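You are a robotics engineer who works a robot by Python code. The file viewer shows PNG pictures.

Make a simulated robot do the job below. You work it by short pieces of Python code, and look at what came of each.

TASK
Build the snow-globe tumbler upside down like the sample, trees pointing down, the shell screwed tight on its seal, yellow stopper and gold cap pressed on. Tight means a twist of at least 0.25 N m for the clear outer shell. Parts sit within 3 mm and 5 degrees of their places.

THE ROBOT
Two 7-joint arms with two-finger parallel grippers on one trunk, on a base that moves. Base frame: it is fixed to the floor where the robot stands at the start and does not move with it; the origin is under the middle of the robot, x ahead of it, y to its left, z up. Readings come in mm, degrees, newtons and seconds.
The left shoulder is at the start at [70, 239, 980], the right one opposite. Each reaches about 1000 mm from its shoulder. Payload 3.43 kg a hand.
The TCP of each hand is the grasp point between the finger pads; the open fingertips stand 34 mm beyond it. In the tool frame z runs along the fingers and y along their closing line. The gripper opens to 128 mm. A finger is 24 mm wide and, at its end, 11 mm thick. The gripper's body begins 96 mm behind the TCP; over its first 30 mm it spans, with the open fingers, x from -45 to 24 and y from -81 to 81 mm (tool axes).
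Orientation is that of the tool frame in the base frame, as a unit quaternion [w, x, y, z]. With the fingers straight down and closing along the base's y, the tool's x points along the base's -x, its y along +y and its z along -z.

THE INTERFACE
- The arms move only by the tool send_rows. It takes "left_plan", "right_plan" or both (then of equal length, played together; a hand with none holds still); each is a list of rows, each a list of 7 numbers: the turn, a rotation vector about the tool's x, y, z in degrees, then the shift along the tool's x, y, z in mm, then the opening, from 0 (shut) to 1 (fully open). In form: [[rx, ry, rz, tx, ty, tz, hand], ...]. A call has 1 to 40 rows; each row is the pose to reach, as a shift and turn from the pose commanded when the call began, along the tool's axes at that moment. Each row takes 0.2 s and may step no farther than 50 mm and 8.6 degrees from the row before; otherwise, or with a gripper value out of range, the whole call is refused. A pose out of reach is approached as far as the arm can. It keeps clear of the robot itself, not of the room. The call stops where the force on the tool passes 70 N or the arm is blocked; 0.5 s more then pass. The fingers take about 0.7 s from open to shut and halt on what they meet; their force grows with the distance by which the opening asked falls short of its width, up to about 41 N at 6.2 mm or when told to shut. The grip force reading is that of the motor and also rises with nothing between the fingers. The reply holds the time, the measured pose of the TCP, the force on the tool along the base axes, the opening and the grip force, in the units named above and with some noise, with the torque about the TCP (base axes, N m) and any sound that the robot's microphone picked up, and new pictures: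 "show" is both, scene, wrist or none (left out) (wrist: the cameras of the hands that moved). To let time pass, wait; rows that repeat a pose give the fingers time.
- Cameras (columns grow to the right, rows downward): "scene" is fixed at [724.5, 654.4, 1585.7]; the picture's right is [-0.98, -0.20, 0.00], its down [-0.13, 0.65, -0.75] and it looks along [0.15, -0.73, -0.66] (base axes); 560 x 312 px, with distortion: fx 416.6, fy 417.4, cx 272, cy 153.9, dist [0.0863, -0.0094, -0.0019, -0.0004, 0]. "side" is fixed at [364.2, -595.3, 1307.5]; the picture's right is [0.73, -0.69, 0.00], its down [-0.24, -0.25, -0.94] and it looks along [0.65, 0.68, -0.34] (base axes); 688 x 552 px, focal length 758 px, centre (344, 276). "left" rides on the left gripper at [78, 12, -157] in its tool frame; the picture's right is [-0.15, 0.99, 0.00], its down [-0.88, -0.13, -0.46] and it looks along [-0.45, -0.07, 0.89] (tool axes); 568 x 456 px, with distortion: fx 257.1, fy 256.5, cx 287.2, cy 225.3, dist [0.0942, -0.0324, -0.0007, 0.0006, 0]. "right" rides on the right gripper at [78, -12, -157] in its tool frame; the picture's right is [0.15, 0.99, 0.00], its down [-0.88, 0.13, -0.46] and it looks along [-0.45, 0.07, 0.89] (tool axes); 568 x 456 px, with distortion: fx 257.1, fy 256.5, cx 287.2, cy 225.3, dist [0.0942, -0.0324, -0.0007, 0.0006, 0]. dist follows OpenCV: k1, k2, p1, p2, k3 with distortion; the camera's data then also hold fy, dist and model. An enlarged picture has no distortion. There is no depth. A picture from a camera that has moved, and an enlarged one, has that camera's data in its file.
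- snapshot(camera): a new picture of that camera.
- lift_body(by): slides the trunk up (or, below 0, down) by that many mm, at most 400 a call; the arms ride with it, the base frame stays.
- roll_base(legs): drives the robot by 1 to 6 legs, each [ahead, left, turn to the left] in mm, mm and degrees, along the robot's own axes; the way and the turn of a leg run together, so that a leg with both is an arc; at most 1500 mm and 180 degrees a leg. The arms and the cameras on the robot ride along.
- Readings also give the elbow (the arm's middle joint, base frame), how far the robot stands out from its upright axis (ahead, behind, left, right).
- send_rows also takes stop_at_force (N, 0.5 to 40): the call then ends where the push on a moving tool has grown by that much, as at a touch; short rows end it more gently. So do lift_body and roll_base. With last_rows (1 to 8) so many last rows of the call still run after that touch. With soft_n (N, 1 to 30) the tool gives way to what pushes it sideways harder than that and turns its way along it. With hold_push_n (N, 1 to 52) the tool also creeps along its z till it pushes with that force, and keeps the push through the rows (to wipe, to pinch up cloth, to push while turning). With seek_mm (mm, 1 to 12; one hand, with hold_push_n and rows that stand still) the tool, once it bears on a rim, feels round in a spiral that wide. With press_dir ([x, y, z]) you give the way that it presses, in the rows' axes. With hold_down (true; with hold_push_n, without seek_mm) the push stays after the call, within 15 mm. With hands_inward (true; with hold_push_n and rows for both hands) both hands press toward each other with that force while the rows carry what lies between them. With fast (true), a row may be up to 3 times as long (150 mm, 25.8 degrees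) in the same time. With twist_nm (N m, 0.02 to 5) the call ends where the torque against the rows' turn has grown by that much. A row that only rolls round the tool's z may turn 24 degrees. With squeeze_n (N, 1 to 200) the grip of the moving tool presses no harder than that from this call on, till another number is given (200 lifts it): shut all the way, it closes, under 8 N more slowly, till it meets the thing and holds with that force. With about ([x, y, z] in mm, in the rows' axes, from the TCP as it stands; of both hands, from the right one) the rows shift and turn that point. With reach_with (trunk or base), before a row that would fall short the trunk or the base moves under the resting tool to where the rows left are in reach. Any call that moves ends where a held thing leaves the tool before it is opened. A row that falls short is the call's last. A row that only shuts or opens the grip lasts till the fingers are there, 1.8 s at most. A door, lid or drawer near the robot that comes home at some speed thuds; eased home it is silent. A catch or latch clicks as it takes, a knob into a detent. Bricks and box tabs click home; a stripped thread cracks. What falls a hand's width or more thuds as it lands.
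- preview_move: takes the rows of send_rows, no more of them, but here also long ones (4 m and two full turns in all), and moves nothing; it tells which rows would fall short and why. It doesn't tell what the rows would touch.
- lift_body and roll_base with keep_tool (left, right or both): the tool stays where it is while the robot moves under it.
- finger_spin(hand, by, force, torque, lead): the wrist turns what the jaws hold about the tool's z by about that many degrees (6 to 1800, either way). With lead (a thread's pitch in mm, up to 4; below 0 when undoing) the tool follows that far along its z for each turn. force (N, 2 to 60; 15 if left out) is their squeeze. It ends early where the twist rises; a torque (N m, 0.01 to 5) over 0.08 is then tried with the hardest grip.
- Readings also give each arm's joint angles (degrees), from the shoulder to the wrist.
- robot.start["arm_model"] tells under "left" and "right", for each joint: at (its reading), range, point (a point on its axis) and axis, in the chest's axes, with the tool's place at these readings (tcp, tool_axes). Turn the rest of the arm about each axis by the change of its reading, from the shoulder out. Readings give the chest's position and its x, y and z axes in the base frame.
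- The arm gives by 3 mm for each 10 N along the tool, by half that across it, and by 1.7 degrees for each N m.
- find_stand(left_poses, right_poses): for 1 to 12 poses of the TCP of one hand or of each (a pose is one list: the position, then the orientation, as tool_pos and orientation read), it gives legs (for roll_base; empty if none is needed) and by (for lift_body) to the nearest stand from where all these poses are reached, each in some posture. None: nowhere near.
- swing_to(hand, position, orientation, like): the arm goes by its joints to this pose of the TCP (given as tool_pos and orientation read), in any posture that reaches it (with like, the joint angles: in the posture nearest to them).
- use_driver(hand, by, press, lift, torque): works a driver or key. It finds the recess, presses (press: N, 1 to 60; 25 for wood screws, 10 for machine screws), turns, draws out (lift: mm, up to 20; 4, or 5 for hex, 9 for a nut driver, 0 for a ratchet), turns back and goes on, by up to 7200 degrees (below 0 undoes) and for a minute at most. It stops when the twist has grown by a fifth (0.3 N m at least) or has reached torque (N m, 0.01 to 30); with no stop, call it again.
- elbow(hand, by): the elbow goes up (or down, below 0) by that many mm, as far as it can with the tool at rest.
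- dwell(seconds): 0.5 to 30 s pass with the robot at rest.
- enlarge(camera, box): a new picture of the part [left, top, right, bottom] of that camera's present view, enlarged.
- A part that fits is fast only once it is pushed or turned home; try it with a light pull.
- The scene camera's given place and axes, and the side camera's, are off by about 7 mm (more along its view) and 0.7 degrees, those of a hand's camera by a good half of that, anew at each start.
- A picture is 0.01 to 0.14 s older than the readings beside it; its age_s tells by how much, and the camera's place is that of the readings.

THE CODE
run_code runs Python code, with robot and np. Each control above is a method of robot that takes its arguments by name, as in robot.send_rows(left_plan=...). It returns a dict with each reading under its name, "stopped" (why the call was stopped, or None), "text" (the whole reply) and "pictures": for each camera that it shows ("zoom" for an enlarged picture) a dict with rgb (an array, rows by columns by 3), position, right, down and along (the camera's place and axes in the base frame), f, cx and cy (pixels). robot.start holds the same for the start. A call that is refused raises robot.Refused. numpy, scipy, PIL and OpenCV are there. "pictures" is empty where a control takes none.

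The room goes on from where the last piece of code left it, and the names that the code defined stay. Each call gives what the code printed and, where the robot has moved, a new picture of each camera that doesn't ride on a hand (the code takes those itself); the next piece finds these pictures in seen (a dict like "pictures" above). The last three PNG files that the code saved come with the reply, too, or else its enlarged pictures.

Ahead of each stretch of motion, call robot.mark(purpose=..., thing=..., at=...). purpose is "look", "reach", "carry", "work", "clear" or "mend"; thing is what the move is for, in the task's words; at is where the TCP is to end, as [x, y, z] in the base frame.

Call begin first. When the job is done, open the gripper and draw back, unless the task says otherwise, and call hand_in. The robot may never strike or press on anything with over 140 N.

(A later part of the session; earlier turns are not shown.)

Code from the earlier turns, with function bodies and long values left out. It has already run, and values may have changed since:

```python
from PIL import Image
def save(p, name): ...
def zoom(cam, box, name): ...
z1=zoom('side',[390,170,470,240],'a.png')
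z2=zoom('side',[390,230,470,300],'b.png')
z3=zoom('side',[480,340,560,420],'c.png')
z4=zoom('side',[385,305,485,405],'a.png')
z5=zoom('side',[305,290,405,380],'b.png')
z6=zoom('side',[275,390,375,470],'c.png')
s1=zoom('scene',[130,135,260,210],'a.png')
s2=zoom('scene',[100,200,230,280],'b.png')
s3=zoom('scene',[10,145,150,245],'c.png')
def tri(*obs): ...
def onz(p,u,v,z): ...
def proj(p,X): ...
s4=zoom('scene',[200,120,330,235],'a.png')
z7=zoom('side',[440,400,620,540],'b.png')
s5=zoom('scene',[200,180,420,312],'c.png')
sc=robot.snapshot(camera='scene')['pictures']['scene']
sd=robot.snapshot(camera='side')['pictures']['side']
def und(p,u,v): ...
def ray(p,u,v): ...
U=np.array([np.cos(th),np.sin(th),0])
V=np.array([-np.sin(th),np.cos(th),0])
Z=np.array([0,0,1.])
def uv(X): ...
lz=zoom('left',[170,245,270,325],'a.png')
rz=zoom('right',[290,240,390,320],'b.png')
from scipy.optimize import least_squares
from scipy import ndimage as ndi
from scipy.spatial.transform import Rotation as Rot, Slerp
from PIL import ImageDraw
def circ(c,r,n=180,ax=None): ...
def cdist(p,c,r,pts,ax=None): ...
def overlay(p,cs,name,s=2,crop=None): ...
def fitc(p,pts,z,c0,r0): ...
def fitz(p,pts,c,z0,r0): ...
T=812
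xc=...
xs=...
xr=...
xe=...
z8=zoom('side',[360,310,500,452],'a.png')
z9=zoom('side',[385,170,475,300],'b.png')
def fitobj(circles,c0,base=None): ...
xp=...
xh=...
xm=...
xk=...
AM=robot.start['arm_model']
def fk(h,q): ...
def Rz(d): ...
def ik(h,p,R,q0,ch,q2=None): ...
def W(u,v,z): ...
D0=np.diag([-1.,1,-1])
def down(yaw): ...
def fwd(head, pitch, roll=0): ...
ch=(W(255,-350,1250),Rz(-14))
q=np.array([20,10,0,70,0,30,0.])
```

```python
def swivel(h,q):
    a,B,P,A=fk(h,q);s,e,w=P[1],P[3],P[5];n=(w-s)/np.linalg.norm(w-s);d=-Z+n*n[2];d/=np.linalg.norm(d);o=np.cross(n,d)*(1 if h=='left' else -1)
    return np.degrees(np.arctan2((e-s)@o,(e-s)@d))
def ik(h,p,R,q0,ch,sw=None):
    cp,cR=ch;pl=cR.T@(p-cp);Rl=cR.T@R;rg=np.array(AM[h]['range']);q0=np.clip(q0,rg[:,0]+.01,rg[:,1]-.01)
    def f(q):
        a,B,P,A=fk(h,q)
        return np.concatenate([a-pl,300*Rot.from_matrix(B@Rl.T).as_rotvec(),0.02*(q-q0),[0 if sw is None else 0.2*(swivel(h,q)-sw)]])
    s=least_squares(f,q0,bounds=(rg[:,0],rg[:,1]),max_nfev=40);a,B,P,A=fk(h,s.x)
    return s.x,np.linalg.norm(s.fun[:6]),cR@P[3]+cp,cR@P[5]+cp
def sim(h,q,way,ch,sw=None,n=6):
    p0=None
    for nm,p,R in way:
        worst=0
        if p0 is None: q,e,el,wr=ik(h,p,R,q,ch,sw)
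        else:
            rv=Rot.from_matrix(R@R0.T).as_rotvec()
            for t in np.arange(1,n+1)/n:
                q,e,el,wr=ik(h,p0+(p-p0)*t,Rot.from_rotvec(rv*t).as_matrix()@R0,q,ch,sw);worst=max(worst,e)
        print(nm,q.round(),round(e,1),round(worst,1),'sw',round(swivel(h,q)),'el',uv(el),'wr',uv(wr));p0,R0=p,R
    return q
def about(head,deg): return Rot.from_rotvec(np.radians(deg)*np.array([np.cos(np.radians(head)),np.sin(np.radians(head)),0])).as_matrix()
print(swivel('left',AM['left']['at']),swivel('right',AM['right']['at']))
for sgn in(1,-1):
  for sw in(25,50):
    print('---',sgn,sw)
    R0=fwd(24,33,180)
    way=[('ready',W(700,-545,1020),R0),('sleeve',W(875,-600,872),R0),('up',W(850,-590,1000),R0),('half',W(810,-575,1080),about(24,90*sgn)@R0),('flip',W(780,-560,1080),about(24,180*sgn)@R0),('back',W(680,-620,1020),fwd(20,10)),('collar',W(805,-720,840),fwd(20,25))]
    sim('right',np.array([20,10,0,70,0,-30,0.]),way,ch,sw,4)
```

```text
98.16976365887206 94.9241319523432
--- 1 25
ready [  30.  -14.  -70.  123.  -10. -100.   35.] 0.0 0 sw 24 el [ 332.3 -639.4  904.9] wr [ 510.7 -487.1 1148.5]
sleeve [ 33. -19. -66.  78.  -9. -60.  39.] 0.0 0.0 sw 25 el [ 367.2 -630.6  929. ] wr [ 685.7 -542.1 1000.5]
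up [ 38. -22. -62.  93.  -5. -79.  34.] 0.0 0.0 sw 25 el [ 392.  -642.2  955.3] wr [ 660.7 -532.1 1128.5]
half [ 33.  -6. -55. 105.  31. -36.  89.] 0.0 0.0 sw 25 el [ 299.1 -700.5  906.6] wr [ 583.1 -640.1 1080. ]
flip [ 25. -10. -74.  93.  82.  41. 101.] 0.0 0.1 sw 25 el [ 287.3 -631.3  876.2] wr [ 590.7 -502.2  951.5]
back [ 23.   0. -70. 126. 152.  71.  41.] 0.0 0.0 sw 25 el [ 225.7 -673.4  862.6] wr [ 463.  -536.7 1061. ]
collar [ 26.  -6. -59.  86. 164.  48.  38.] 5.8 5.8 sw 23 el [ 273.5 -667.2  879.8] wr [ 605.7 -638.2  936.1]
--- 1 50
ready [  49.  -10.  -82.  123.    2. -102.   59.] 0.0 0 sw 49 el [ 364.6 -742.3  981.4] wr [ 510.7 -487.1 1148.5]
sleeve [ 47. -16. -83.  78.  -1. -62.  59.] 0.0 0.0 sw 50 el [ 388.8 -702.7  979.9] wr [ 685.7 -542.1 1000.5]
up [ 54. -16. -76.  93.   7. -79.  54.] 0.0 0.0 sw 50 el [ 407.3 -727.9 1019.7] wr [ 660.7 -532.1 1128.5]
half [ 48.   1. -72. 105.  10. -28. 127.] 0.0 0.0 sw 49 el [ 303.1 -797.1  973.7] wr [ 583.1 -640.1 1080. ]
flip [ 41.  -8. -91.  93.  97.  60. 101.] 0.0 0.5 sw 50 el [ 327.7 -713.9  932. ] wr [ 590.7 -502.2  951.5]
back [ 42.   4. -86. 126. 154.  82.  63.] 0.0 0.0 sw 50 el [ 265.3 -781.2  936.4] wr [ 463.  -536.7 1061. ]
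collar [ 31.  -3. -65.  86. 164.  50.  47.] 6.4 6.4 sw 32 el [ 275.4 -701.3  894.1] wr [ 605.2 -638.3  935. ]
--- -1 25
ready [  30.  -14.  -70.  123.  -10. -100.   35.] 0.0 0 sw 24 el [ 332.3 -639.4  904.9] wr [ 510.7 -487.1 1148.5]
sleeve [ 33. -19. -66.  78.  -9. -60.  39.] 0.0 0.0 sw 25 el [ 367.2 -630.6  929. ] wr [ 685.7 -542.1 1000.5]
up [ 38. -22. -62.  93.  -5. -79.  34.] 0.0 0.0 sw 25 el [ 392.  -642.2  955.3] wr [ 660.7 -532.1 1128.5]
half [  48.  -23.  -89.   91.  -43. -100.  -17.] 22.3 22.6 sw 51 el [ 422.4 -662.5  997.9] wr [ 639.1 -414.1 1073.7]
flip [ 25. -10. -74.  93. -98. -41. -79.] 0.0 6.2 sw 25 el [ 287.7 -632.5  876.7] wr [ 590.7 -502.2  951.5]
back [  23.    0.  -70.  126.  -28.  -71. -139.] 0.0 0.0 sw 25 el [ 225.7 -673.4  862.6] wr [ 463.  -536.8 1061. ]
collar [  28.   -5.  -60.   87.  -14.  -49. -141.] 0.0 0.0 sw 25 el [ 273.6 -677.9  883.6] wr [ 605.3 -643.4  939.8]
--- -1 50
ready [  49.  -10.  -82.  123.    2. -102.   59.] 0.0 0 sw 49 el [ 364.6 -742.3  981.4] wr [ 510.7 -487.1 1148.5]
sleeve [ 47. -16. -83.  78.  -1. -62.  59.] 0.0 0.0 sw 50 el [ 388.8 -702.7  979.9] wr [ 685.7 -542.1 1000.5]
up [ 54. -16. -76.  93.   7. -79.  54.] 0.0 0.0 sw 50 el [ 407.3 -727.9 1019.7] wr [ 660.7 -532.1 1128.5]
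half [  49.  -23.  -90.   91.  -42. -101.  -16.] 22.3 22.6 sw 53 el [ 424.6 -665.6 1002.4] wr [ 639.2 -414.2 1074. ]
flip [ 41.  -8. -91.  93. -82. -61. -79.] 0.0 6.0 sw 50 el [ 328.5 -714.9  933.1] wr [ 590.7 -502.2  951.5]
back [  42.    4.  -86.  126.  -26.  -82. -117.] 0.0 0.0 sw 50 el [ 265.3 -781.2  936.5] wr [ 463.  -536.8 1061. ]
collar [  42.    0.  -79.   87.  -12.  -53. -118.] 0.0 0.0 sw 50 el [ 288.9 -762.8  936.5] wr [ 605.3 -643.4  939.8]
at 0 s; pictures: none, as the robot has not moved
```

```python
S=dict(robot.start)
def upd(r):
    S.update({k:v for k,v in r.items() if k not in('pictures',)});return r
def pose(h):
    q=S[h+'_orientation'];return np.array(S[h+'_tool_pos'],float),Rot.from_quat([q[1],q[2],q[3],q[0]]).as_matrix()
def chest(): return np.array(S['chest position'],float),np.array(S['chest axes'],float).T
OP={'left':1.0,'right':1.0}
def rep(r,hs=('left','right')):
    upd(r);print('t',S['clock'],'stopped',r['stopped'],'chest',S['chest position'], [l for l in r['text'].split('\n') if 'sound' in l or 'heard' in l])
    for h in hs:
        print(h,S[h+'_tool_pos'],uv(pose(h)[0]),S[h+'_orientation'],'F',S[h+'_force'],'M',S[h+'_torque'],'w',S[h+'_grip_width'],S[h+'_finger_force'],'\n   q',S[h+'_joint angles'],'elbow',uv(np.array(S[h+'_elbow'])),'sw',round(swivel(h,np.array(S[h+'_joint angles']))))
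    return r
def path(h,way,v=40.,w=7.5,n=None,blend=0.12):
    # way: list of (pos, R or None, opening or None); smooth rows from the present pose
    p0,R0=pose(h);P=[p0];Rs=[R0];O=[OP[h]]
    for p,R,o in way:
        P.append(np.array(p,float));Rs.append(Rs[-1] if R is None else R);O.append(O[-1] if o is None else o)
    d=[max(np.linalg.norm(P[i+1]-P[i])/v,np.degrees(Rot.from_matrix(Rs[i+1]@Rs[i].T).magnitude())/w,1e-3) for i in range(len(way))]
    s=np.concatenate([[0],np.cumsum(d)]);L=s[-1];P=np.array(P);sl=Slerp(s,Rot.from_matrix(Rs))
    N=n or int(np.ceil(L))+(2 if L>1.5 else 1)
    vel=np.minimum(1,np.minimum(np.arange(1,N+1),np.arange(N,0,-1))/3.);ts=np.cumsum(vel)/vel.sum()*L
    rows=[]
    for t in ts:
        t=min(t,L);b=min(blend*L,1.5,t,L-t);tt=np.linspace(t-b,t+b,9)
        p=np.array([np.interp(tt,s,P[:,k]).mean() for k in range(3)])
        rv=Rot.from_matrix(R0.T@sl(t).as_matrix()).as_rotvec(degrees=True)
        rows.append([*map(float,rv),*map(float,R0.T@(p-p0)),float(np.interp(t,s,O))])
    return rows
def send(**k):
    r=robot.send_rows(**k);hs=[h for h in('left','right') if h+'_plan' in k]
    for h in hs: OP[h]=k[h+'_plan'][-1][6]
    return rep(r,hs)
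def go(h,way,v=40.,w=7.5,n=None,blend=0.12,hold=0,**k):
    rows=path(h,way,v,w,n,blend);rows+= [rows[-1]]*hold
    return send(**{h+'_plan':rows},**k)
def go2(lw,rw,v=40.,w=7.5,**k):
    n=max(len(path('left',lw,v,w)),len(path('right',rw,v,w)))
    return send(left_plan=path('left',lw,v,w,n),right_plan=path('right',rw,v,w,n),**k)
robot.mark(purpose='reach',thing='tumbler parts',at=[450,-98,880])
r=rep(robot.lift_body(by=270,keep_tool='both'))
rows=path('right',[([450,-98,880],fwd(33,33,180),None)])
print(len(rows),robot.preview_move(right_plan=rows)['text'])
```

```text
t 4.4 stopped None chest [6.5, -0.7, 1246.9] []
left [567.5, 225.6, 1174.5] [ 576.3 -202.1 1174.5] [-0.001, -0.001, 1.0, 0.001] F [-0.2, -0.3, -0.1] M [0.0, 0.0, -0.01] w 127.9 0.0 
   q [119.3, 42.2, -105.2, 105.7, 111.8, -89.2, 60.6] elbow [ 609.6  139.4 1406.5] sw 102
right [576.7, -177.2, 1153.6] [ 319.  -512.1 1153.6] [-0.001, 0.001, 1.0, 0.0] F [0.0, -0.3, -0.3] M [0.0, -0.03, 0.0] w 128.1 0.1 
   q [111.7, 37.4, -97.8, 104.6, -72.2, 91.1, -113.8] elbow [  -2.7 -623.7 1375.1] sw 98
11 right hand would fall short: row 7, 8, 9, 10, 11 (row 7: joint 4 at its end (1 is at the shoulder); short by 9.0 mm and 2.0 degrees; another posture of the arm reaches the last pose; with reach_with the robot looks for a place from which the rows are in reach)
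at 4 s; pictures: scene, side
```

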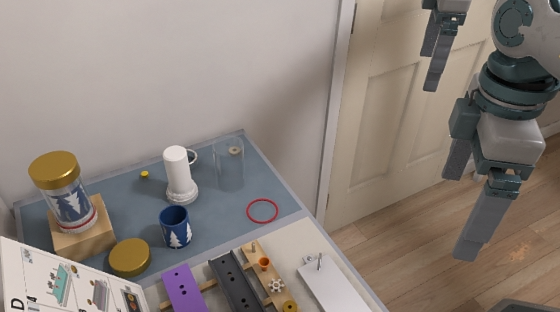

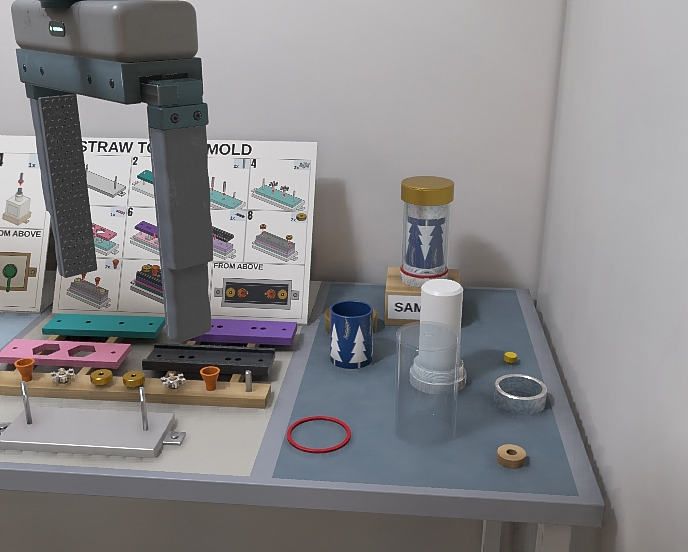

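```python
def quat(R):
    x,y,z,w=Rot.from_matrix(R).as_quat();return [float(w),float(x),float(y),float(z)]
pw=np.array([435,-55,865.]);Rw=fwd(33,33,180)
q,e,el,wr=ik('right',pw,Rw,np.array([0,5,-20,120,0,-60,0.]),chest(),15);print(q,e,el,wr)
robot.mark(purpose='reach',thing='sleeve with the trees',at=list(pw))
r=rep(robot.swing_to(hand='right',position=list(pw),orientation=quat(Rw),like=[float(a) for a in q]))
print(S['stands out'],S['robot x, y, heading'])
```

```text
[ -9.05  16.51 -30.3  140.69   5.56 -67.1    5.69] 0.0026663023747911913 [  34.83 -346.22  832.56] [ 268.99 -162.79  993.52]
t 11.4 stopped None chest [3.4, 1.3, 1248.7] []
left [566.6, 226.2, 1174.8] [ 576.  -201.  1174.8] [-0.001, -0.001, 1.0, 0.0] F [-0.1, -1.3, 0.7] M [0.01, 0.02, 0.02] w 127.9 0.0 
   q [118.7, 42.2, -104.9, 105.5, 111.4, -89.2, 60.5] elbow [ 612.   136.5 1405.4] sw 101
right [435.5, -55.6, 864.9] [ 292.2 -327.7  864.9] [0.456, -0.25, 0.843, 0.137] F [-0.1, -1.3, -0.8] M [-0.05, 0.01, -0.03] w 128.1 0.1 
   q [-9.0, 16.9, -30.2, 140.6, 5.9, -66.8, 5.8] elbow [-206.9 -282.1  836.7] sw 15
[621.0, 299.0, 583.0, 426.0] [3.0, 0.5, 0.0]
at 11 s; pictures: scene, side
```

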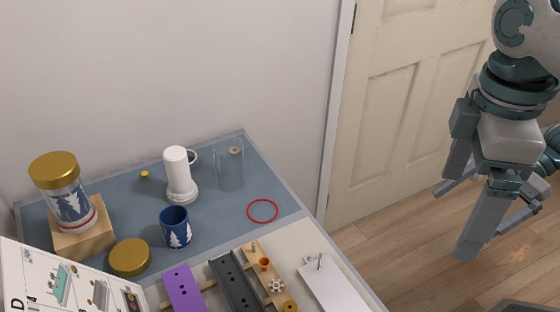

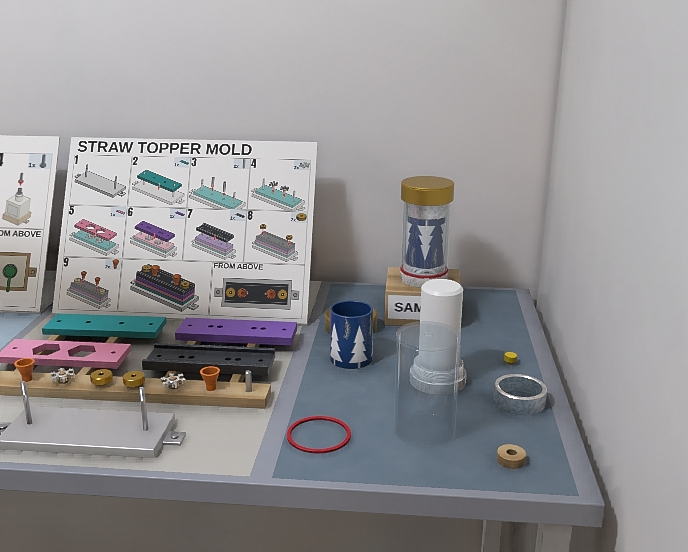

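```python
sd0=robot.snapshot(camera='side')['pictures']['side'];sc0=robot.snapshot(camera='scene')['pictures']['scene']
robot.mark(purpose='reach',thing='seal',at=[1023,32,1175])
r=rep(robot.roll_base(legs=[[433,-69,-9]]))
print(S['stands out'],S['robot x, y, heading'],uv(np.array([*S['robot x, y, heading'][:2],0])))
L1=robot.snapshot(camera='left')['pictures']['left'];R1=robot.snapshot(camera='right')['pictures']['right']
save(L1,'a.png');save(R1,'b.png')
```

```text
t 15.0 stopped None chest [427.8, -100.5, 1248.4] []
left [1019.2, 33.3, 1175.0] [ 791.  -643.5 1175. ] [-0.002, 0.078, 0.997, -0.001] F [1.2, 0.4, 1.1] M [0.0, 0.0, -0.02] w 127.9 0.1 
   q [118.7, 42.2, -104.9, 105.5, 111.4, -89.2, 60.5] elbow [ 876.7 -314.9 1404.2] sw 101
right [845.7, -223.4, 864.3] [ 491.7 -723.4  864.3] [0.466, -0.183, 0.86, 0.099] F [0.6, -0.1, 0.0] M [0.0, -0.03, -0.02] w 128.1 0.1 
   q [-9.1, 16.9, -30.2, 140.7, 5.9, -66.8, 5.8] elbow [   8.  -601.4  836.9] sw 15
[620.0, 299.0, 583.0, 426.0] [422.6, -102.2, -8.8] [ 251.9 -354.4    0. ]
at 15 s; pictures: scene, side, a.png, b.png
```

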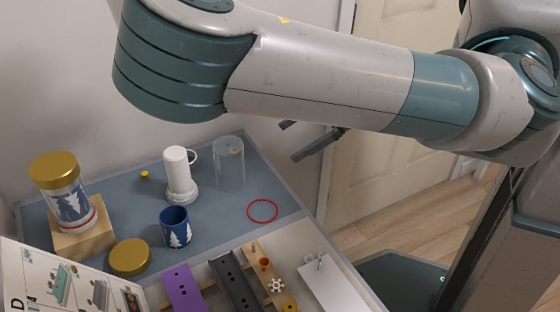

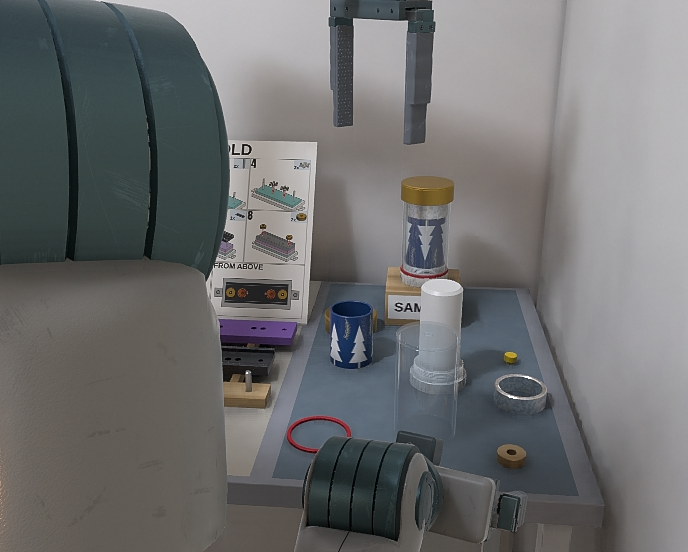

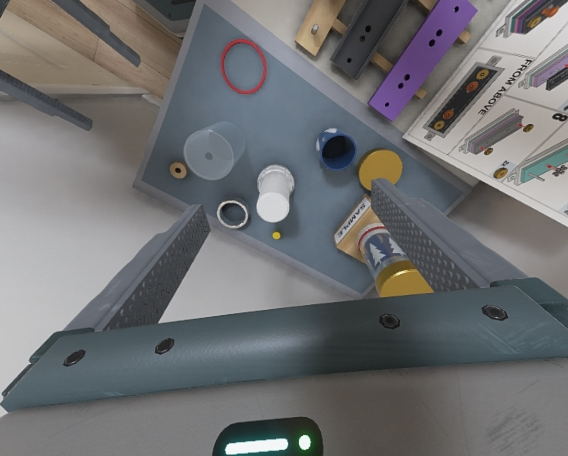

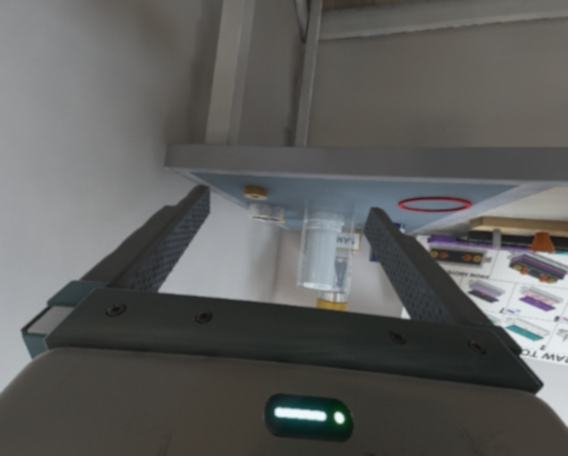

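```python
def zoom(cam, box, name=None):
    r=robot.enlarge(camera=cam, box=[int(round(b)) for b in box]); p=r['pictures']['zoom']; p['cam']=cam
    p['tool']={h:pose(h) for h in('left','right')};p['w']={h:S[h+'_grip_width'] for h in('left','right')}
    if name: save(p,name)
    return p
for p in(z1,z2,z3,z4,z5,z6,z7,z8,z9): p['cam']='side'
for p in(s1,s2,s3,s4,s5): p['cam']='scene'
lz['cam']='left';rz['cam']='right'
r=robot.enlarge(camera='left',box=[200,150,320,250]);print(r['text'])
l1=zoom('left',[200,150,320,250],'a.png')
l2=zoom('left',[300,115,420,215],'b.png')
l3=zoom('left',[140,30,310,190],'c.png')
for p in(l1,l2,l3):
    tp,tR=pose('left');print(p['position'],p['along'],tR.T@(p['position']-tp),(tR.T@np.stack([p['right'],p['down'],p['along']],1)*100).T.ravel(),p['f'],p['cx'],p['cy'])
```

```text
4.55 times; it has an f, cx and cy of its own
[ 944.4   57.8 1332. ] [ 0.43 -0.14 -0.89] [  78.3    12.21 -156.73] [-14.67  98.91  -0.05 -87.98 -13.07 -45.7  -45.21  -6.65  88.94] 1169.9 405.8 340.4
[ 944.4   57.8 1332. ] [ 0.43 -0.14 -0.89] [  78.3    12.21 -156.73] [-14.67  98.91  -0.05 -87.98 -13.07 -45.7  -45.21  -6.65  88.94] 1180.2 -42.8 499.1
[ 944.4   57.8 1332. ] [ 0.43 -0.14 -0.89] [  78.3    12.21 -156.73] [-14.67  98.91  -0.05 -87.98 -13.07 -45.7  -45.21  -6.65  88.94] 759.9 462.2 554.7
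at 15 s; pictures: a.png, b.png, c.png
```

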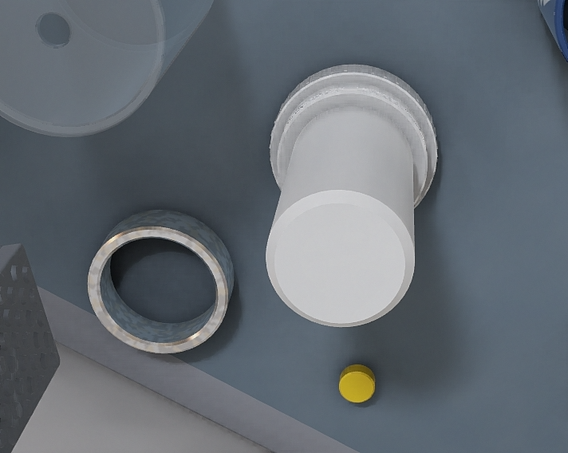

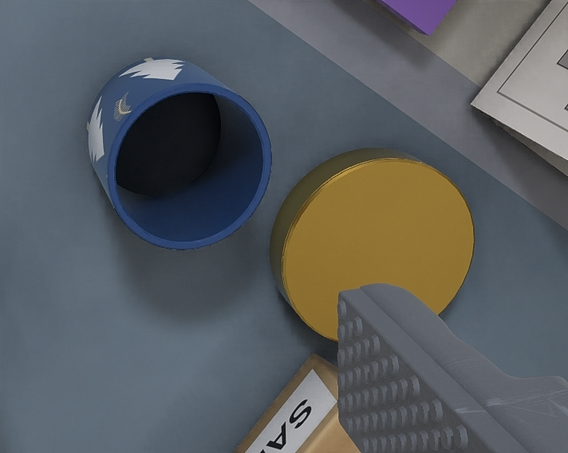

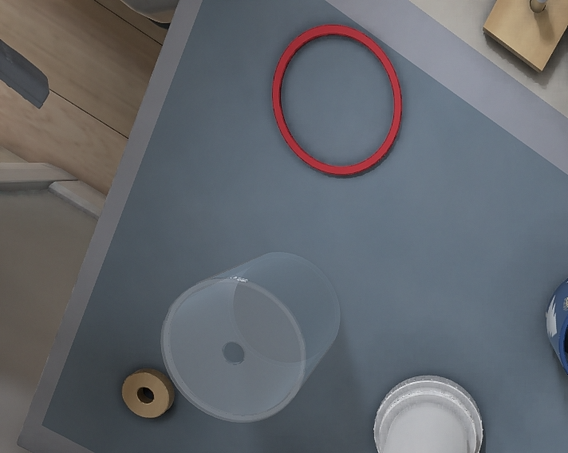

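```python
f1=zoom('side',[320,70,445,165],'a.png')
f2=zoom('left',[150,180,245,256],'b.png')
f3=zoom('left',[340,155,435,231],'c.png')
```

```text
at 15 s; pictures: a.png, b.png, c.png
```

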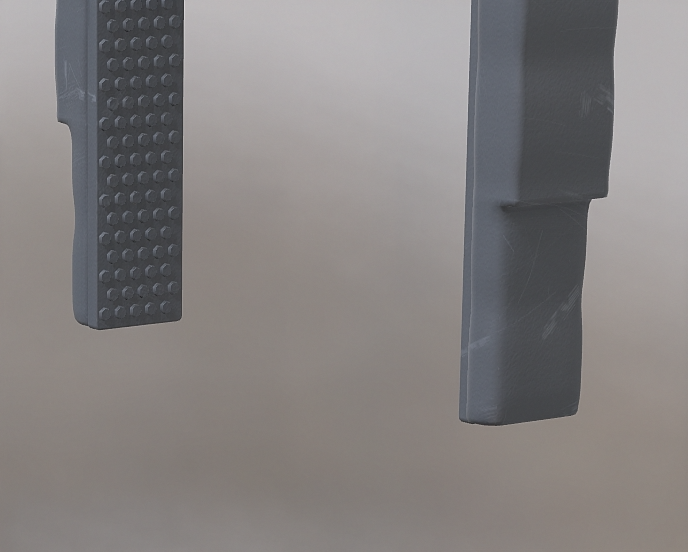

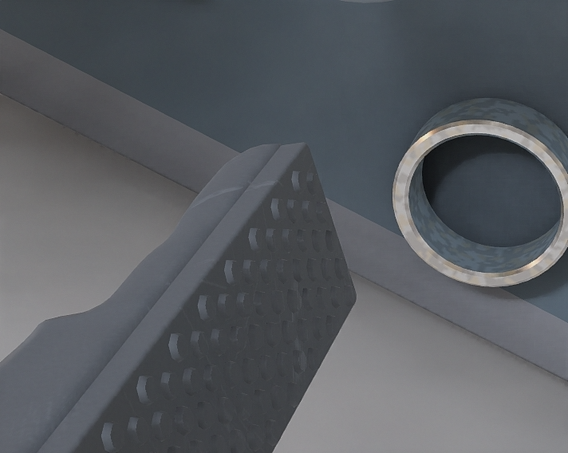

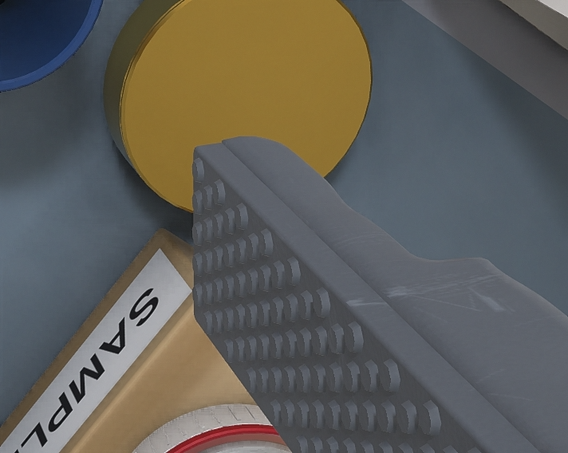

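```python
def lsq(f,x0,h=0.05,**k):
    x0=np.array(x0,float);g=lambda d:f(x0+d)
    def jac(d):
        f0=g(d);return np.stack([(g(d+h*e)-f0)/h for e in np.eye(len(d))],1)
    s=least_squares(g,np.zeros(len(x0)),jac=jac,**k);s.x=s.x+x0;return s
def edges(p,c,r,rng=4,ax=None,n=120,keep=None):
    im=ndi.gaussian_filter(p['rgb'].astype(float),(.9,.9,0));X=circ(c,r,n,ax);q=proj(p,X);t=np.roll(q,-1,0)-np.roll(q,1,0);t/=np.linalg.norm(t,axis=1)[:,None];nn=np.stack([t[:,1],-t[:,0]],1)
    s=np.arange(-rng,rng+.01,.25);out=[];H,Wd=im.shape[:2]
    for i,(a,b,tt) in enumerate(zip(q,nn,t)):
        if not(rng<a[0]<Wd-rng and rng<a[1]<H-rng) or (keep and not keep(a,X[i])): continue
        v=0
        for k in(-1.5,0,1.5):
            xy=a+k*tt+s[:,None]*b;v=v+np.stack([ndi.map_coordinates(im[...,ch_],[xy[:,1]-.5,xy[:,0]-.5],order=1) for ch_ in range(3)],1)/3
        g=np.linalg.norm(np.gradient(v,axis=0),axis=1)*4;j=ndi.gaussian_filter1d(g,1.5).argmax()
        if 0<j<len(s)-1 and g[j]>2.0: out.append(a+s[j]*b)
    return np.array(out)
def snap(p,c,r,rngs=(5,3,2),keep=None,fixr=False,freez=False):
    c=np.array(c,float)
    for rg in rngs:
        e=edges(p,c,r,rg,keep=keep)
        if freez: s=lsq(lambda x:cdist(p,x,r,e),c,loss='cauchy',f_scale=.6);c=s.x
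        elif fixr: s=lsq(lambda x:cdist(p,[x[0],x[1],c[2]],r,e),c[:2],loss='cauchy',f_scale=.6);c[:2]=s.x
        else: s=lsq(lambda x:cdist(p,[x[0],x[1],c[2]],x[2],e),[c[0],c[1],r],loss='cauchy',f_scale=.6);c[:2]=s.x[:2];r=s.x[2]
    return c,r,np.median(np.abs(s.fun)),len(e)
def man(p,pts,z,**k):
    P=np.array([onz(p,u,v,z) for u,v in pts]);A=np.c_[2*P[:,:2],np.ones(len(P))];x=np.linalg.lstsq(A,(P[:,:2]**2).sum(1),rcond=None)[0]
    return snap(p,[x[0],x[1],z],np.sqrt(x[2]+x[0]**2+x[1]**2),**k)
OBS=[]
def ob(name,p,pts,z,**k):
    c,r,e,n=man(p,pts,z,**k);OBS.append((name,p,proj(p,c)[0]));print(name,p['cam'],c,round(2*r,2),round(e,2),n)
def sealob(p,name='seal',z=814):
    a=p['rgb'].astype(float);m=(a[...,0]>1.5*a[...,1])&(a[...,0]>1.4*a[...,2])&(a[...,0]>45)&(a[...,1]<1.25*a[...,2]+8);lab,n=ndi.label(m);m=lab==(np.bincount(lab.ravel())[1:].argmax()+1)
    vv,uu=np.nonzero(m);P=np.array([onz(p,u+.5,v+.5,z) for u,v in zip(uu[::3],vv[::3])])[:,:2]
    s=least_squares(lambda x:np.linalg.norm(P-x[:2],axis=1)-x[2],[*P.mean(0),36]);c=np.array([*s.x[:2],z]);OBS.append((name,p,proj(p,c)[0]));print(name,p['cam'],c,2*s.x[2])
for p in(z6,s4,lz,rz,l3): sealob(p)
ob('cup',l1,[(266,258),(416,258),(340,190),(340,327)],T+136.5)
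ob('cup',z2,[(277,458),(606,474),(440,521),(350,508),(540,510)],T+136.5,keep=lambda a,X:a[1]>466)
ob('cup2',z2,[(295,432),(587,447),(440,387),(440,491)],T+140)
ob('cup2',s1,[(149,72),(236,65),(192,43),(192,96)],T+140)
ob('cup2',l1,[(274,259),(406,259),(340,200),(340,321)],T+140,rngs=(3,2))
ob('sleeve',z5,[(204,117),(442,118),(322,71),(322,162)],T+80,rngs=(3,2))
ob('sleeve',l2,[(116,170),(263,160),(192,92),(188,241)],T+80,rngs=(3,2))
ob('sleeve',s2,[(258,64),(360,57),(310,23),(308,98)],T+80,rngs=(3,2))
ob('ring',z3,[(199,308),(500,340),(330,251),(375,393)],T+23,rngs=(3,2))
ob('ring',l1,[(100,285),(217,293),(155,237),(160,343)],T+23,rngs=(3,2))
ob('stopper',z3,[(235,102),(325,107),(278,83),(282,125)],T+13,rngs=(2,))
ob('stopper',l1,[(339,386),(374,386),(357,369),(357,403)],T+13,rngs=(2,))
ob('stopper',s1,[(56,160),(86,156),(70,149),(71,169)],T+13,rngs=(2,))
ob('cap',l2,[(281,260),(474,235),(385,158),(320,188),(440,310)],T+25,rngs=(3,2))
ob('cap',s2,[(65,225),(220,195),(150,148),(135,273),(90,170),(200,245)],T+25,rngs=(3,2))
OBS+=[('shell',l1,(53,31)),('shell',z4,(307.5,157.5)),('shell',s1,(413,38)),('washer',z7,(274,207)),('washer',s1,(441,62)),('washer',l3,(145,395))]
TIP=[('left',f2,(1,-1),(306,142)),('left',f2,(-1,-1),(357,300)),('left',f3,(1,1),(194,147)),('left',f3,(-1,1),(193,314)),('left',f1,(1,1),(97,330)),('left',f1,(-1,1),(182,320)),('left',f1,(1,-1),(459,420))]
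CAMS=['side','scene','left','right'];CAL={c:np.zeros(6) for c in CAMS}
def cal(p,x=None):
    x=CAL[p['cam']] if x is None else x;Rc=np.stack([p['right'],p['down'],p['along']],1);q=dict(p)
    q['position']=p['position']+Rc@x[3:];Rc=Rc@Rot.from_rotvec(np.radians(x[:3])).as_matrix();q['right'],q['down'],q['along']=Rc.T;return q
PT={};ZP={}
def ba():
    names=sorted({o[0] for o in OBS});x0=np.concatenate([CAL[c] for c in CAMS]+[[11.5,.5,0]]+[tri(*[(p,*q) for n,p,q in OBS if n==k])[0] for k in names])
    def f(x):
        C={c:x[6*i:6*i+6] for i,c in enumerate(CAMS)};P={k:x[27+3*i:30+3*i] for i,k in enumerate(names)};out=[]
        def res(p,X,q,sig):
            d=np.linalg.norm(X-p['position']);return (proj(cal(p,C[p['cam']]),X)[0]-q)*((X-p['position'])@p['along'])/p['f']/np.hypot(sig,d*(.0006 if p['cam'] in('left','right') else .0002))
        for n,p,q in OBS: out.append(res(p,P[n],q,.15))
        for h,p,(a,b),q in TIP:
            tp,tR=p['tool'][h];out.append(res(p,tp+tR@np.array([a*x[24],b*(p['w'][h]/2+x[25]),34+x[26]]),q,.25))
        for c in CAMS: out.append(C[c]/(np.array([.5,.5,.5,5,5,8]) if c in('side','scene') else np.array([.3,.3,.3,2.5,2.5,4])))
        out.append([(x[24]-11.5)/.7,(x[25]-.5)/.6,x[26]/.4])
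        out.append([(P[k][2]-z)/.2 for k,z in ZP.items()])
        return np.concatenate(out)
    s=lsq(f,x0,h=1e-3);x=s.x;sdv=np.sqrt(np.diag(np.linalg.inv(s.jac.T@s.jac)))
    for i,c in enumerate(CAMS): CAL[c]=x[6*i:6*i+6];print(c,CAL[c],sdv[6*i:6*i+6])
    print('tip',x[24:27])
    for i,k in enumerate(names): PT[k]=x[27+3*i:30+3*i];print(k,PT[k],sdv[27+3*i:30+3*i],uv(PT[k]))
    n=len(OBS)+len(TIP);print(np.linalg.norm(s.fun[:2*n].reshape(-1,2),axis=1))
ba()
```

```text
seal side [886.54  -0.02 814.  ] 73.54773299913553
seal scene [878.96   8.13 814.  ] 72.6600386183859
seal left [884.01   0.68 814.  ] 71.28136181762287
seal right [881.55  -1.85 814.  ] 70.08597851295475
seal left [889.81  -3.07 814.  ] 71.39844931843265
cup left [1093.2   -14.07  948.5 ] 52.97 0.01 116
cup side [1097.09   -9.53  948.5 ] 54.17 0.24 57
cup2 side [1098.69   -7.87  952.  ] 48.2 0.65 106
cup2 scene [1086.71   -8.4   952.  ] 47.36 0.03 106
cup2 left [1093.37  -14.15  952.  ] 46.1 0.01 107
sleeve side [1056.36  119.87  892.  ] 55.41 0.25 120
sleeve left [1053.78  111.39  892.  ] 53.92 0.03 116
sleeve scene [1047.2   122.79  892.  ] 55.07 0.01 120
ring side [1129.35 -119.66  835.  ] 55.11 0.28 111
ring left [1126.66 -121.47  835.  ] 54.34 0.26 118
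stopper side [1215.03  -45.56  825.  ] 19.14 0.33 76
stopper left [1208.07  -51.43  825.  ] 17.6 0.11 96
stopper scene [1203.53  -46.91  825.  ] 17.9 0.13 120
cap left [1126.47  186.76  837.  ] 80.62 0.3 95
cap scene [1122.42  198.11  837.  ] 83.85 0.53 98
side [-0.64  0.26  0.13 -0.    1.95  6.85] [0.15 0.11 0.15 1.66 2.31 2.61]
scene [-0.12 -0.07 -0.56 -7.04 -2.02 18.22] [0.16 0.15 0.14 2.1  2.39 2.58]
left [ 0.08  0.04  0.21 -0.72 -1.3   3.25] [0.17 0.14 0.08 0.58 0.67 0.76]
right [ 0.13 -0.28  0.03 -1.64 -0.69  1.23] [0.2  0.19 0.29 2.08 2.11 3.87]
tip [11.7   0.95 -0.1 ]
cap [1129.9  189.1  824.7] [0.94 1.08 1.37] [ 976.8 -598.6  824.7]
cup [1096.01  -15.81  936.46] [0.63 0.51 1.  ] [ 816.8 -731.   936.5]
cup2 [1095.7   -15.77  941.01] [0.63 0.51 0.99] [ 816.6 -730.7  941. ]
ring [1129.06 -124.59  822.67] [0.97 0.73 1.51] [ 770.4 -834.8  822.7]
seal [888.45  -3.35 802.03] [1.3  0.83 0.93] [ 668.3 -585.4  802. ]
shell [990.18 -82.26 928.77] [0.77 0.58 0.88] [ 693.3 -711.7  928.8]
sleeve [1056.04  112.75  879.43] [0.83 0.77 0.98] [ 871.  -607.7  879.4]
stopper [1211.54  -53.4   813.46] [0.98 0.73 1.66] [ 879.3 -835.1  813.5]
washer [1011.18 -193.27  811.82] [1.1  0.8  1.37] [ 636.4 -809.3  811.8]
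[0.19 0.38 0.33 0.12 0.27 0.05 0.04 0.53 0.42 0.42 0.32 0.54 0.33 0.36 0.53 0.26 0.36 0.46 0.15 0.1  0.63 0.3  0.31 0.29 0.24 0.52 0.47 0.78 0.78
 1.13 0.21 0.59 0.51]
at 15 s; pictures: none, as the robot has not moved
```

```python
T=800.3;RL=down(-49)
robot.mark(purpose='reach',thing='red seal',at=[888.5,-3.4,835.5])
way=[([910,3,1040],down(-35),None),([888.5,-3.4,885],RL,96/128)]
print(robot.preview_move(left_plan=path('left',way))['text'])
r=go('left',way)
def look(cam,X,half,name=None):
    # enlarge around a world point; half = half size in mm
    p=robot.snapshot(camera=cam)['pictures'][cam];p['cam']=cam;pc=cal(p);X=np.array(X,float);q=proj(pc,X)[0];d=(X-pc['position'])@pc['along']
    if 'dist' in p:
        xy=(q-[p['cx'],p['cy']])/p['f'];r2=xy@xy;q=xy*(1+p['dist'][0]*r2+p['dist'][1]*r2*r2)*p['f']+[p['cx'],p['cy']]
    hh=half*p['f']/d;H,Wd=p['rgb'].shape[:2]
    return zoom(cam,[max(0,q[0]-hh),max(0,q[1]-hh),min(Wd,q[0]+hh),min(H,q[1]+hh)],name)
l4=look('left',PT['seal'],50,'a.png');sealob(l4,z=802)
l5=look('left',PT['shell'],60,'b.png')
save(robot.snapshot(camera='left')['pictures']['left'],'c.png')
ba()
```

```text
every row is in reach
t 18.2 stopped None chest [427.9, -100.7, 1248.1] []
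left [888.5, -1.9, 884.3] [ 669.3 -584.3  884.3] [-0.002, 0.415, 0.91, 0.001] F [-1.4, -0.7, -1.0] M [-0.02, 0.02, 0.01] w 95.9 0.0 
   q [92.5, 38.2, -117.1, 128.7, 75.0, -69.3, 52.8] elbow [ 893.5 -370.8 1251.8] sw 108
seal left [891.4  -4.5 802. ] 73.51777869070595
side [-0.53  0.33 -0.07 -0.35  3.07 10.46] [0.13 0.1  0.05 1.59 2.15 1.23]
scene [-0.01 -0.21 -0.41 -6.16 -0.65 21.54] [0.12 0.11 0.08 1.94 2.07 1.42]
left [-0.17  0.05  0.21 -0.74 -2.23  3.82] [0.05 0.06 0.05 0.28 0.3  0.67]
right [ 0.02 -0.31  0.06 -1.87 -0.06  1.  ] [0.19 0.19 0.29 2.07 2.07 3.87]
tip [11.68  0.75 -0.13]
cap [1130.8   188.17  826.18] [0.55 0.5  0.99] [ 976.9 -599.9  826.2]
cup [1096.57  -15.88  937.64] [0.4  0.33 0.61] [ 817.2 -731.4  937.6]
cup2 [1096.26  -15.83  942.17] [0.36 0.31 0.59] [ 817.  -731.2  942.2]
ring [1129.98 -124.41  824.54] [0.54 0.45 0.76] [ 771.2 -835.2  824.5]
seal [890.33  -3.66 802.84] [0.27 0.27 0.64] [ 669.5 -586.9  802.8]
shell [991.17 -82.11 929.65] [0.31 0.31 0.58] [ 694.2 -712.2  929.6]
sleeve [1056.98  112.14  880.5 ] [0.37 0.36 0.68] [ 871.3 -608.8  880.5]
stopper [1212.2   -53.47  815.58] [0.59 0.47 0.84] [ 879.8 -835.6  815.6]
washer [1012.57 -192.86  813.33] [0.43 0.45 0.73] [ 637.7 -809.9  813.3]
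[0.16 0.49 0.26 0.13 0.27 0.06 0.05 0.56 0.44 0.37 0.29 0.52 0.29 0.34 0.51 0.24 0.29 0.4  0.15 0.09 0.61 0.29 0.31 0.34 0.26 0.52 0.27 0.44 0.88
 0.63 1.19 0.06 0.69 0.37]
at 18 s; pictures: scene, side, a.png, b.png, c.png
```

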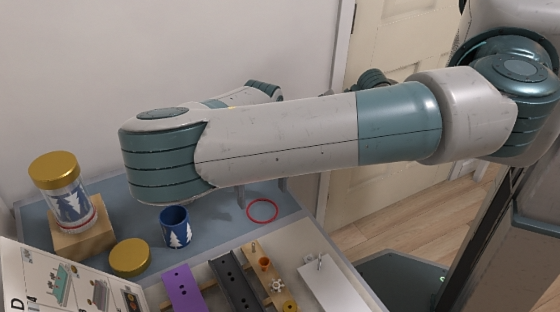

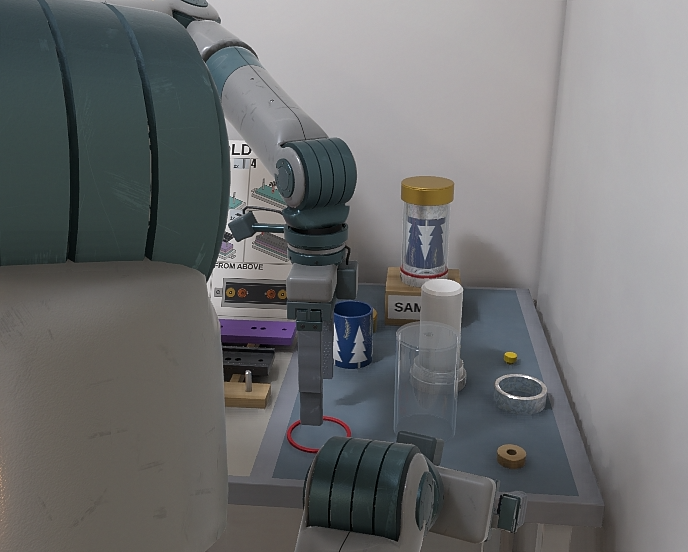

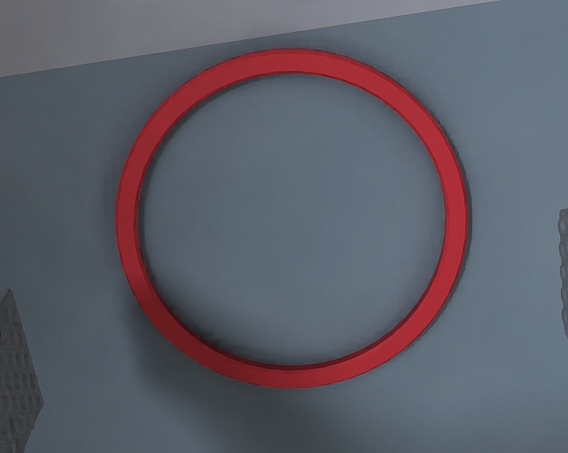

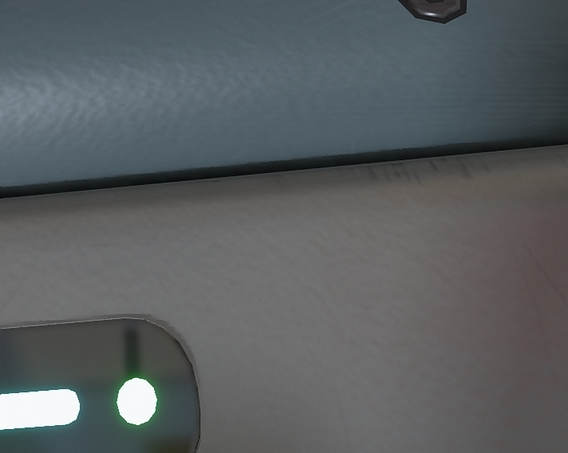

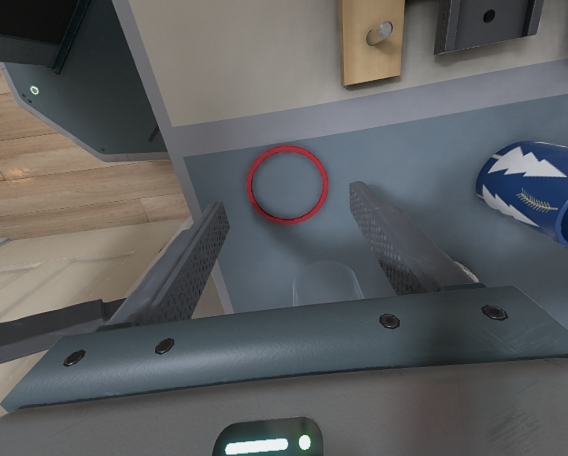

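```python
T=800.9
robot.mark(purpose='reach',thing='red seal',at=[890.3,-3.7,835.7])
r=go('left',[([890.3,-3.7,850],RL,None),([890.3,-3.7,835.7],RL,90/128)],v=15)
a=look('side',PT['seal'],55,'a.png');b=look('left',PT['seal'],58,'b.png');c=look('scene',PT['seal'],55,'c.png')
```

```text
t 20.1 stopped None chest [427.8, -100.7, 1248.1] []
left [889.5, -5.3, 837.6] [ 667.8 -587.6  837.6] [0.004, 0.415, 0.91, 0.001] F [1.4, 0.7, 2.3] M [0.07, -0.08, 0.0] w 89.1 0.5 
   q [87.1, 37.1, -118.5, 125.5, 68.6, -67.3, 53.4] elbow [ 891.3 -379.  1216.8] sw 108
at 20 s; pictures: scene, side, a.png, b.png, c.png
```

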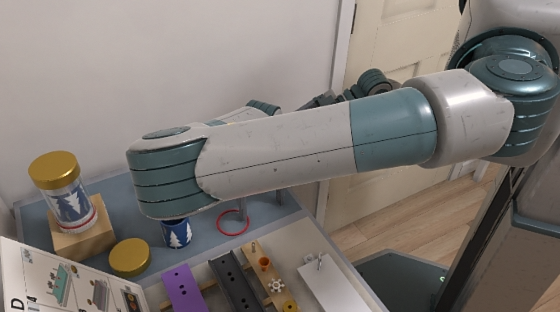

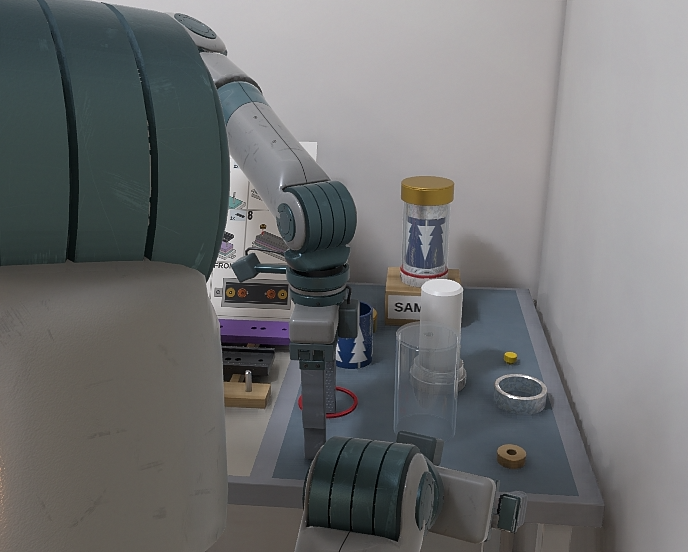

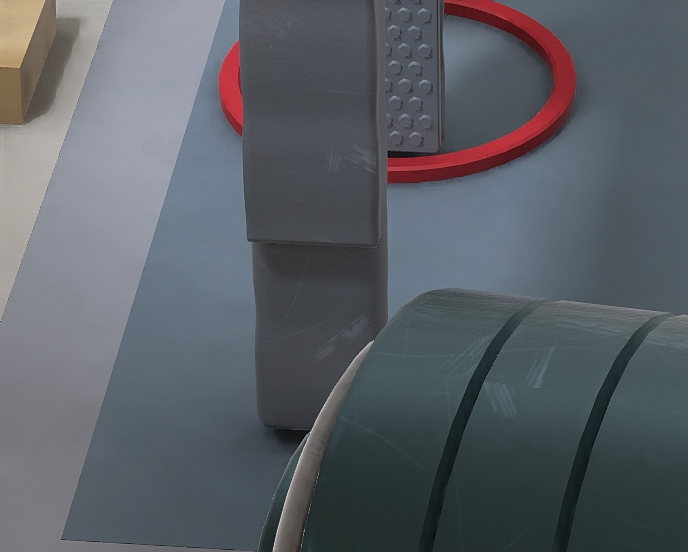

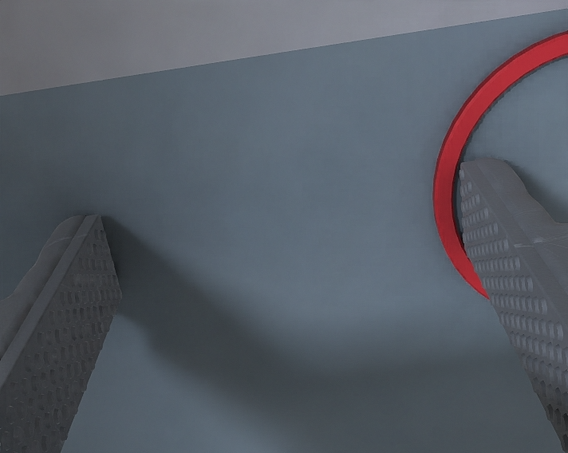

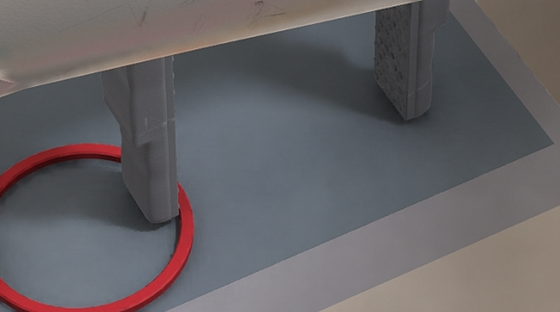

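```python
def sealfit(p,z):
    p=cal(p);a=p['rgb'].astype(float);m=(a[...,0]>1.5*a[...,1])&(a[...,0]>1.4*a[...,2])&(a[...,0]>45)&(a[...,1]<1.25*a[...,2]+8);m=ndi.binary_opening(m,iterations=2)
    vv,uu=np.nonzero(m);P=np.array([onz(p,u+.5,v+.5,z) for u,v in zip(uu[::3],vv[::3])])[:,:2]
    s=least_squares(lambda x:np.linalg.norm(P-x[:2],axis=1)-x[2],[*P.mean(0),36]);return s.x
X=W(742,-587,803)
for cam,nm in(('side','a.png'),('left','b.png'),('scene','c.png')):
    p=look(cam,X,52,nm);x=sealfit(p,802.8);print(cam,x,uv(np.array([*x[:2],803])))
```

```text
side [949.71  45.62  36.5 ] [ 746.7 -588.6  803. ]
left [948.31  45.45  35.91] [ 745.5 -587.8  803. ]
scene [949.54  44.55  36.28] [ 745.9 -589.3  803. ]
at 20 s; pictures: a.png, b.png, c.png
```

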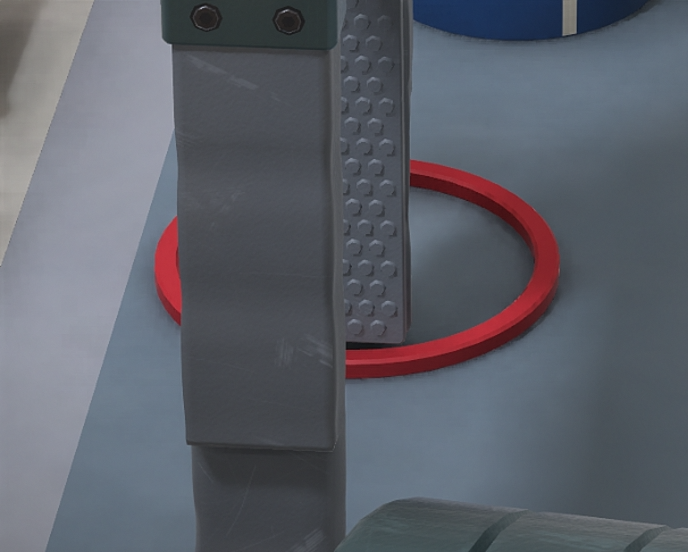

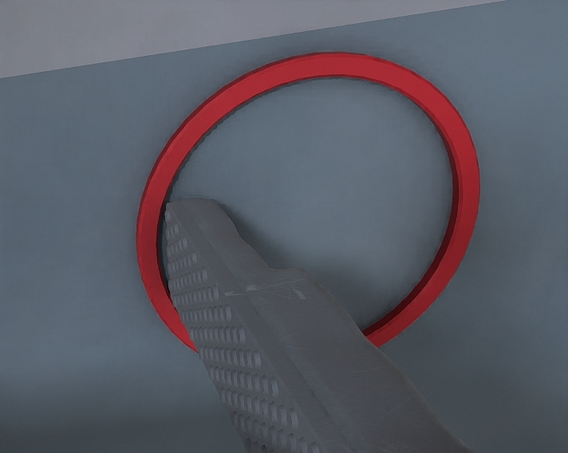

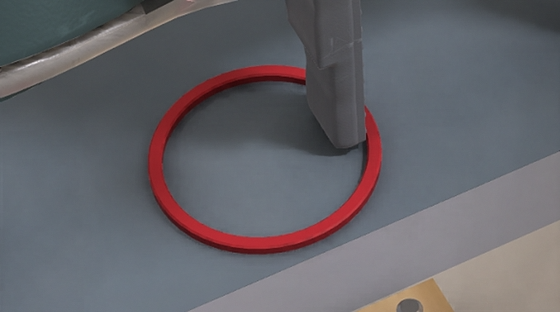

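```python
robot.mark(purpose='mend',thing='red seal',at=[949,45.3,835.7])
p0=pose('left')[0]
r=go('left',[(p0+[0,0,18],RL,None),([949,45.3,856],RL,95/128),([949,45.3,848],RL,None)],v=22,blend=.08)
a=look('left',[949,45.3,803],52,'a.png');x=sealfit(a,802.8);print(x)
b=look('side',[949,45.3,803],52,'b.png');print(sealfit(b,802.8))
```

```text
t 22.0 stopped None chest [428.1, -100.5, 1248.3] []
left [950.7, 48.7, 846.9] [ 749.5 -587.   846.9] [-0.001, 0.413, 0.911, -0.004] F [0.3, 0.6, 0.3] M [-0.01, -0.03, 0.03] w 95.1 0.0 
   q [90.6, 44.0, -119.4, 118.2, 75.9, -64.1, 37.6] elbow [ 908.2 -326.6 1236.3] sw 110
[947.82  44.93  36.12]
[949.41  45.01  36.43]
at 22 s; pictures: scene, side, a.png, b.png
```

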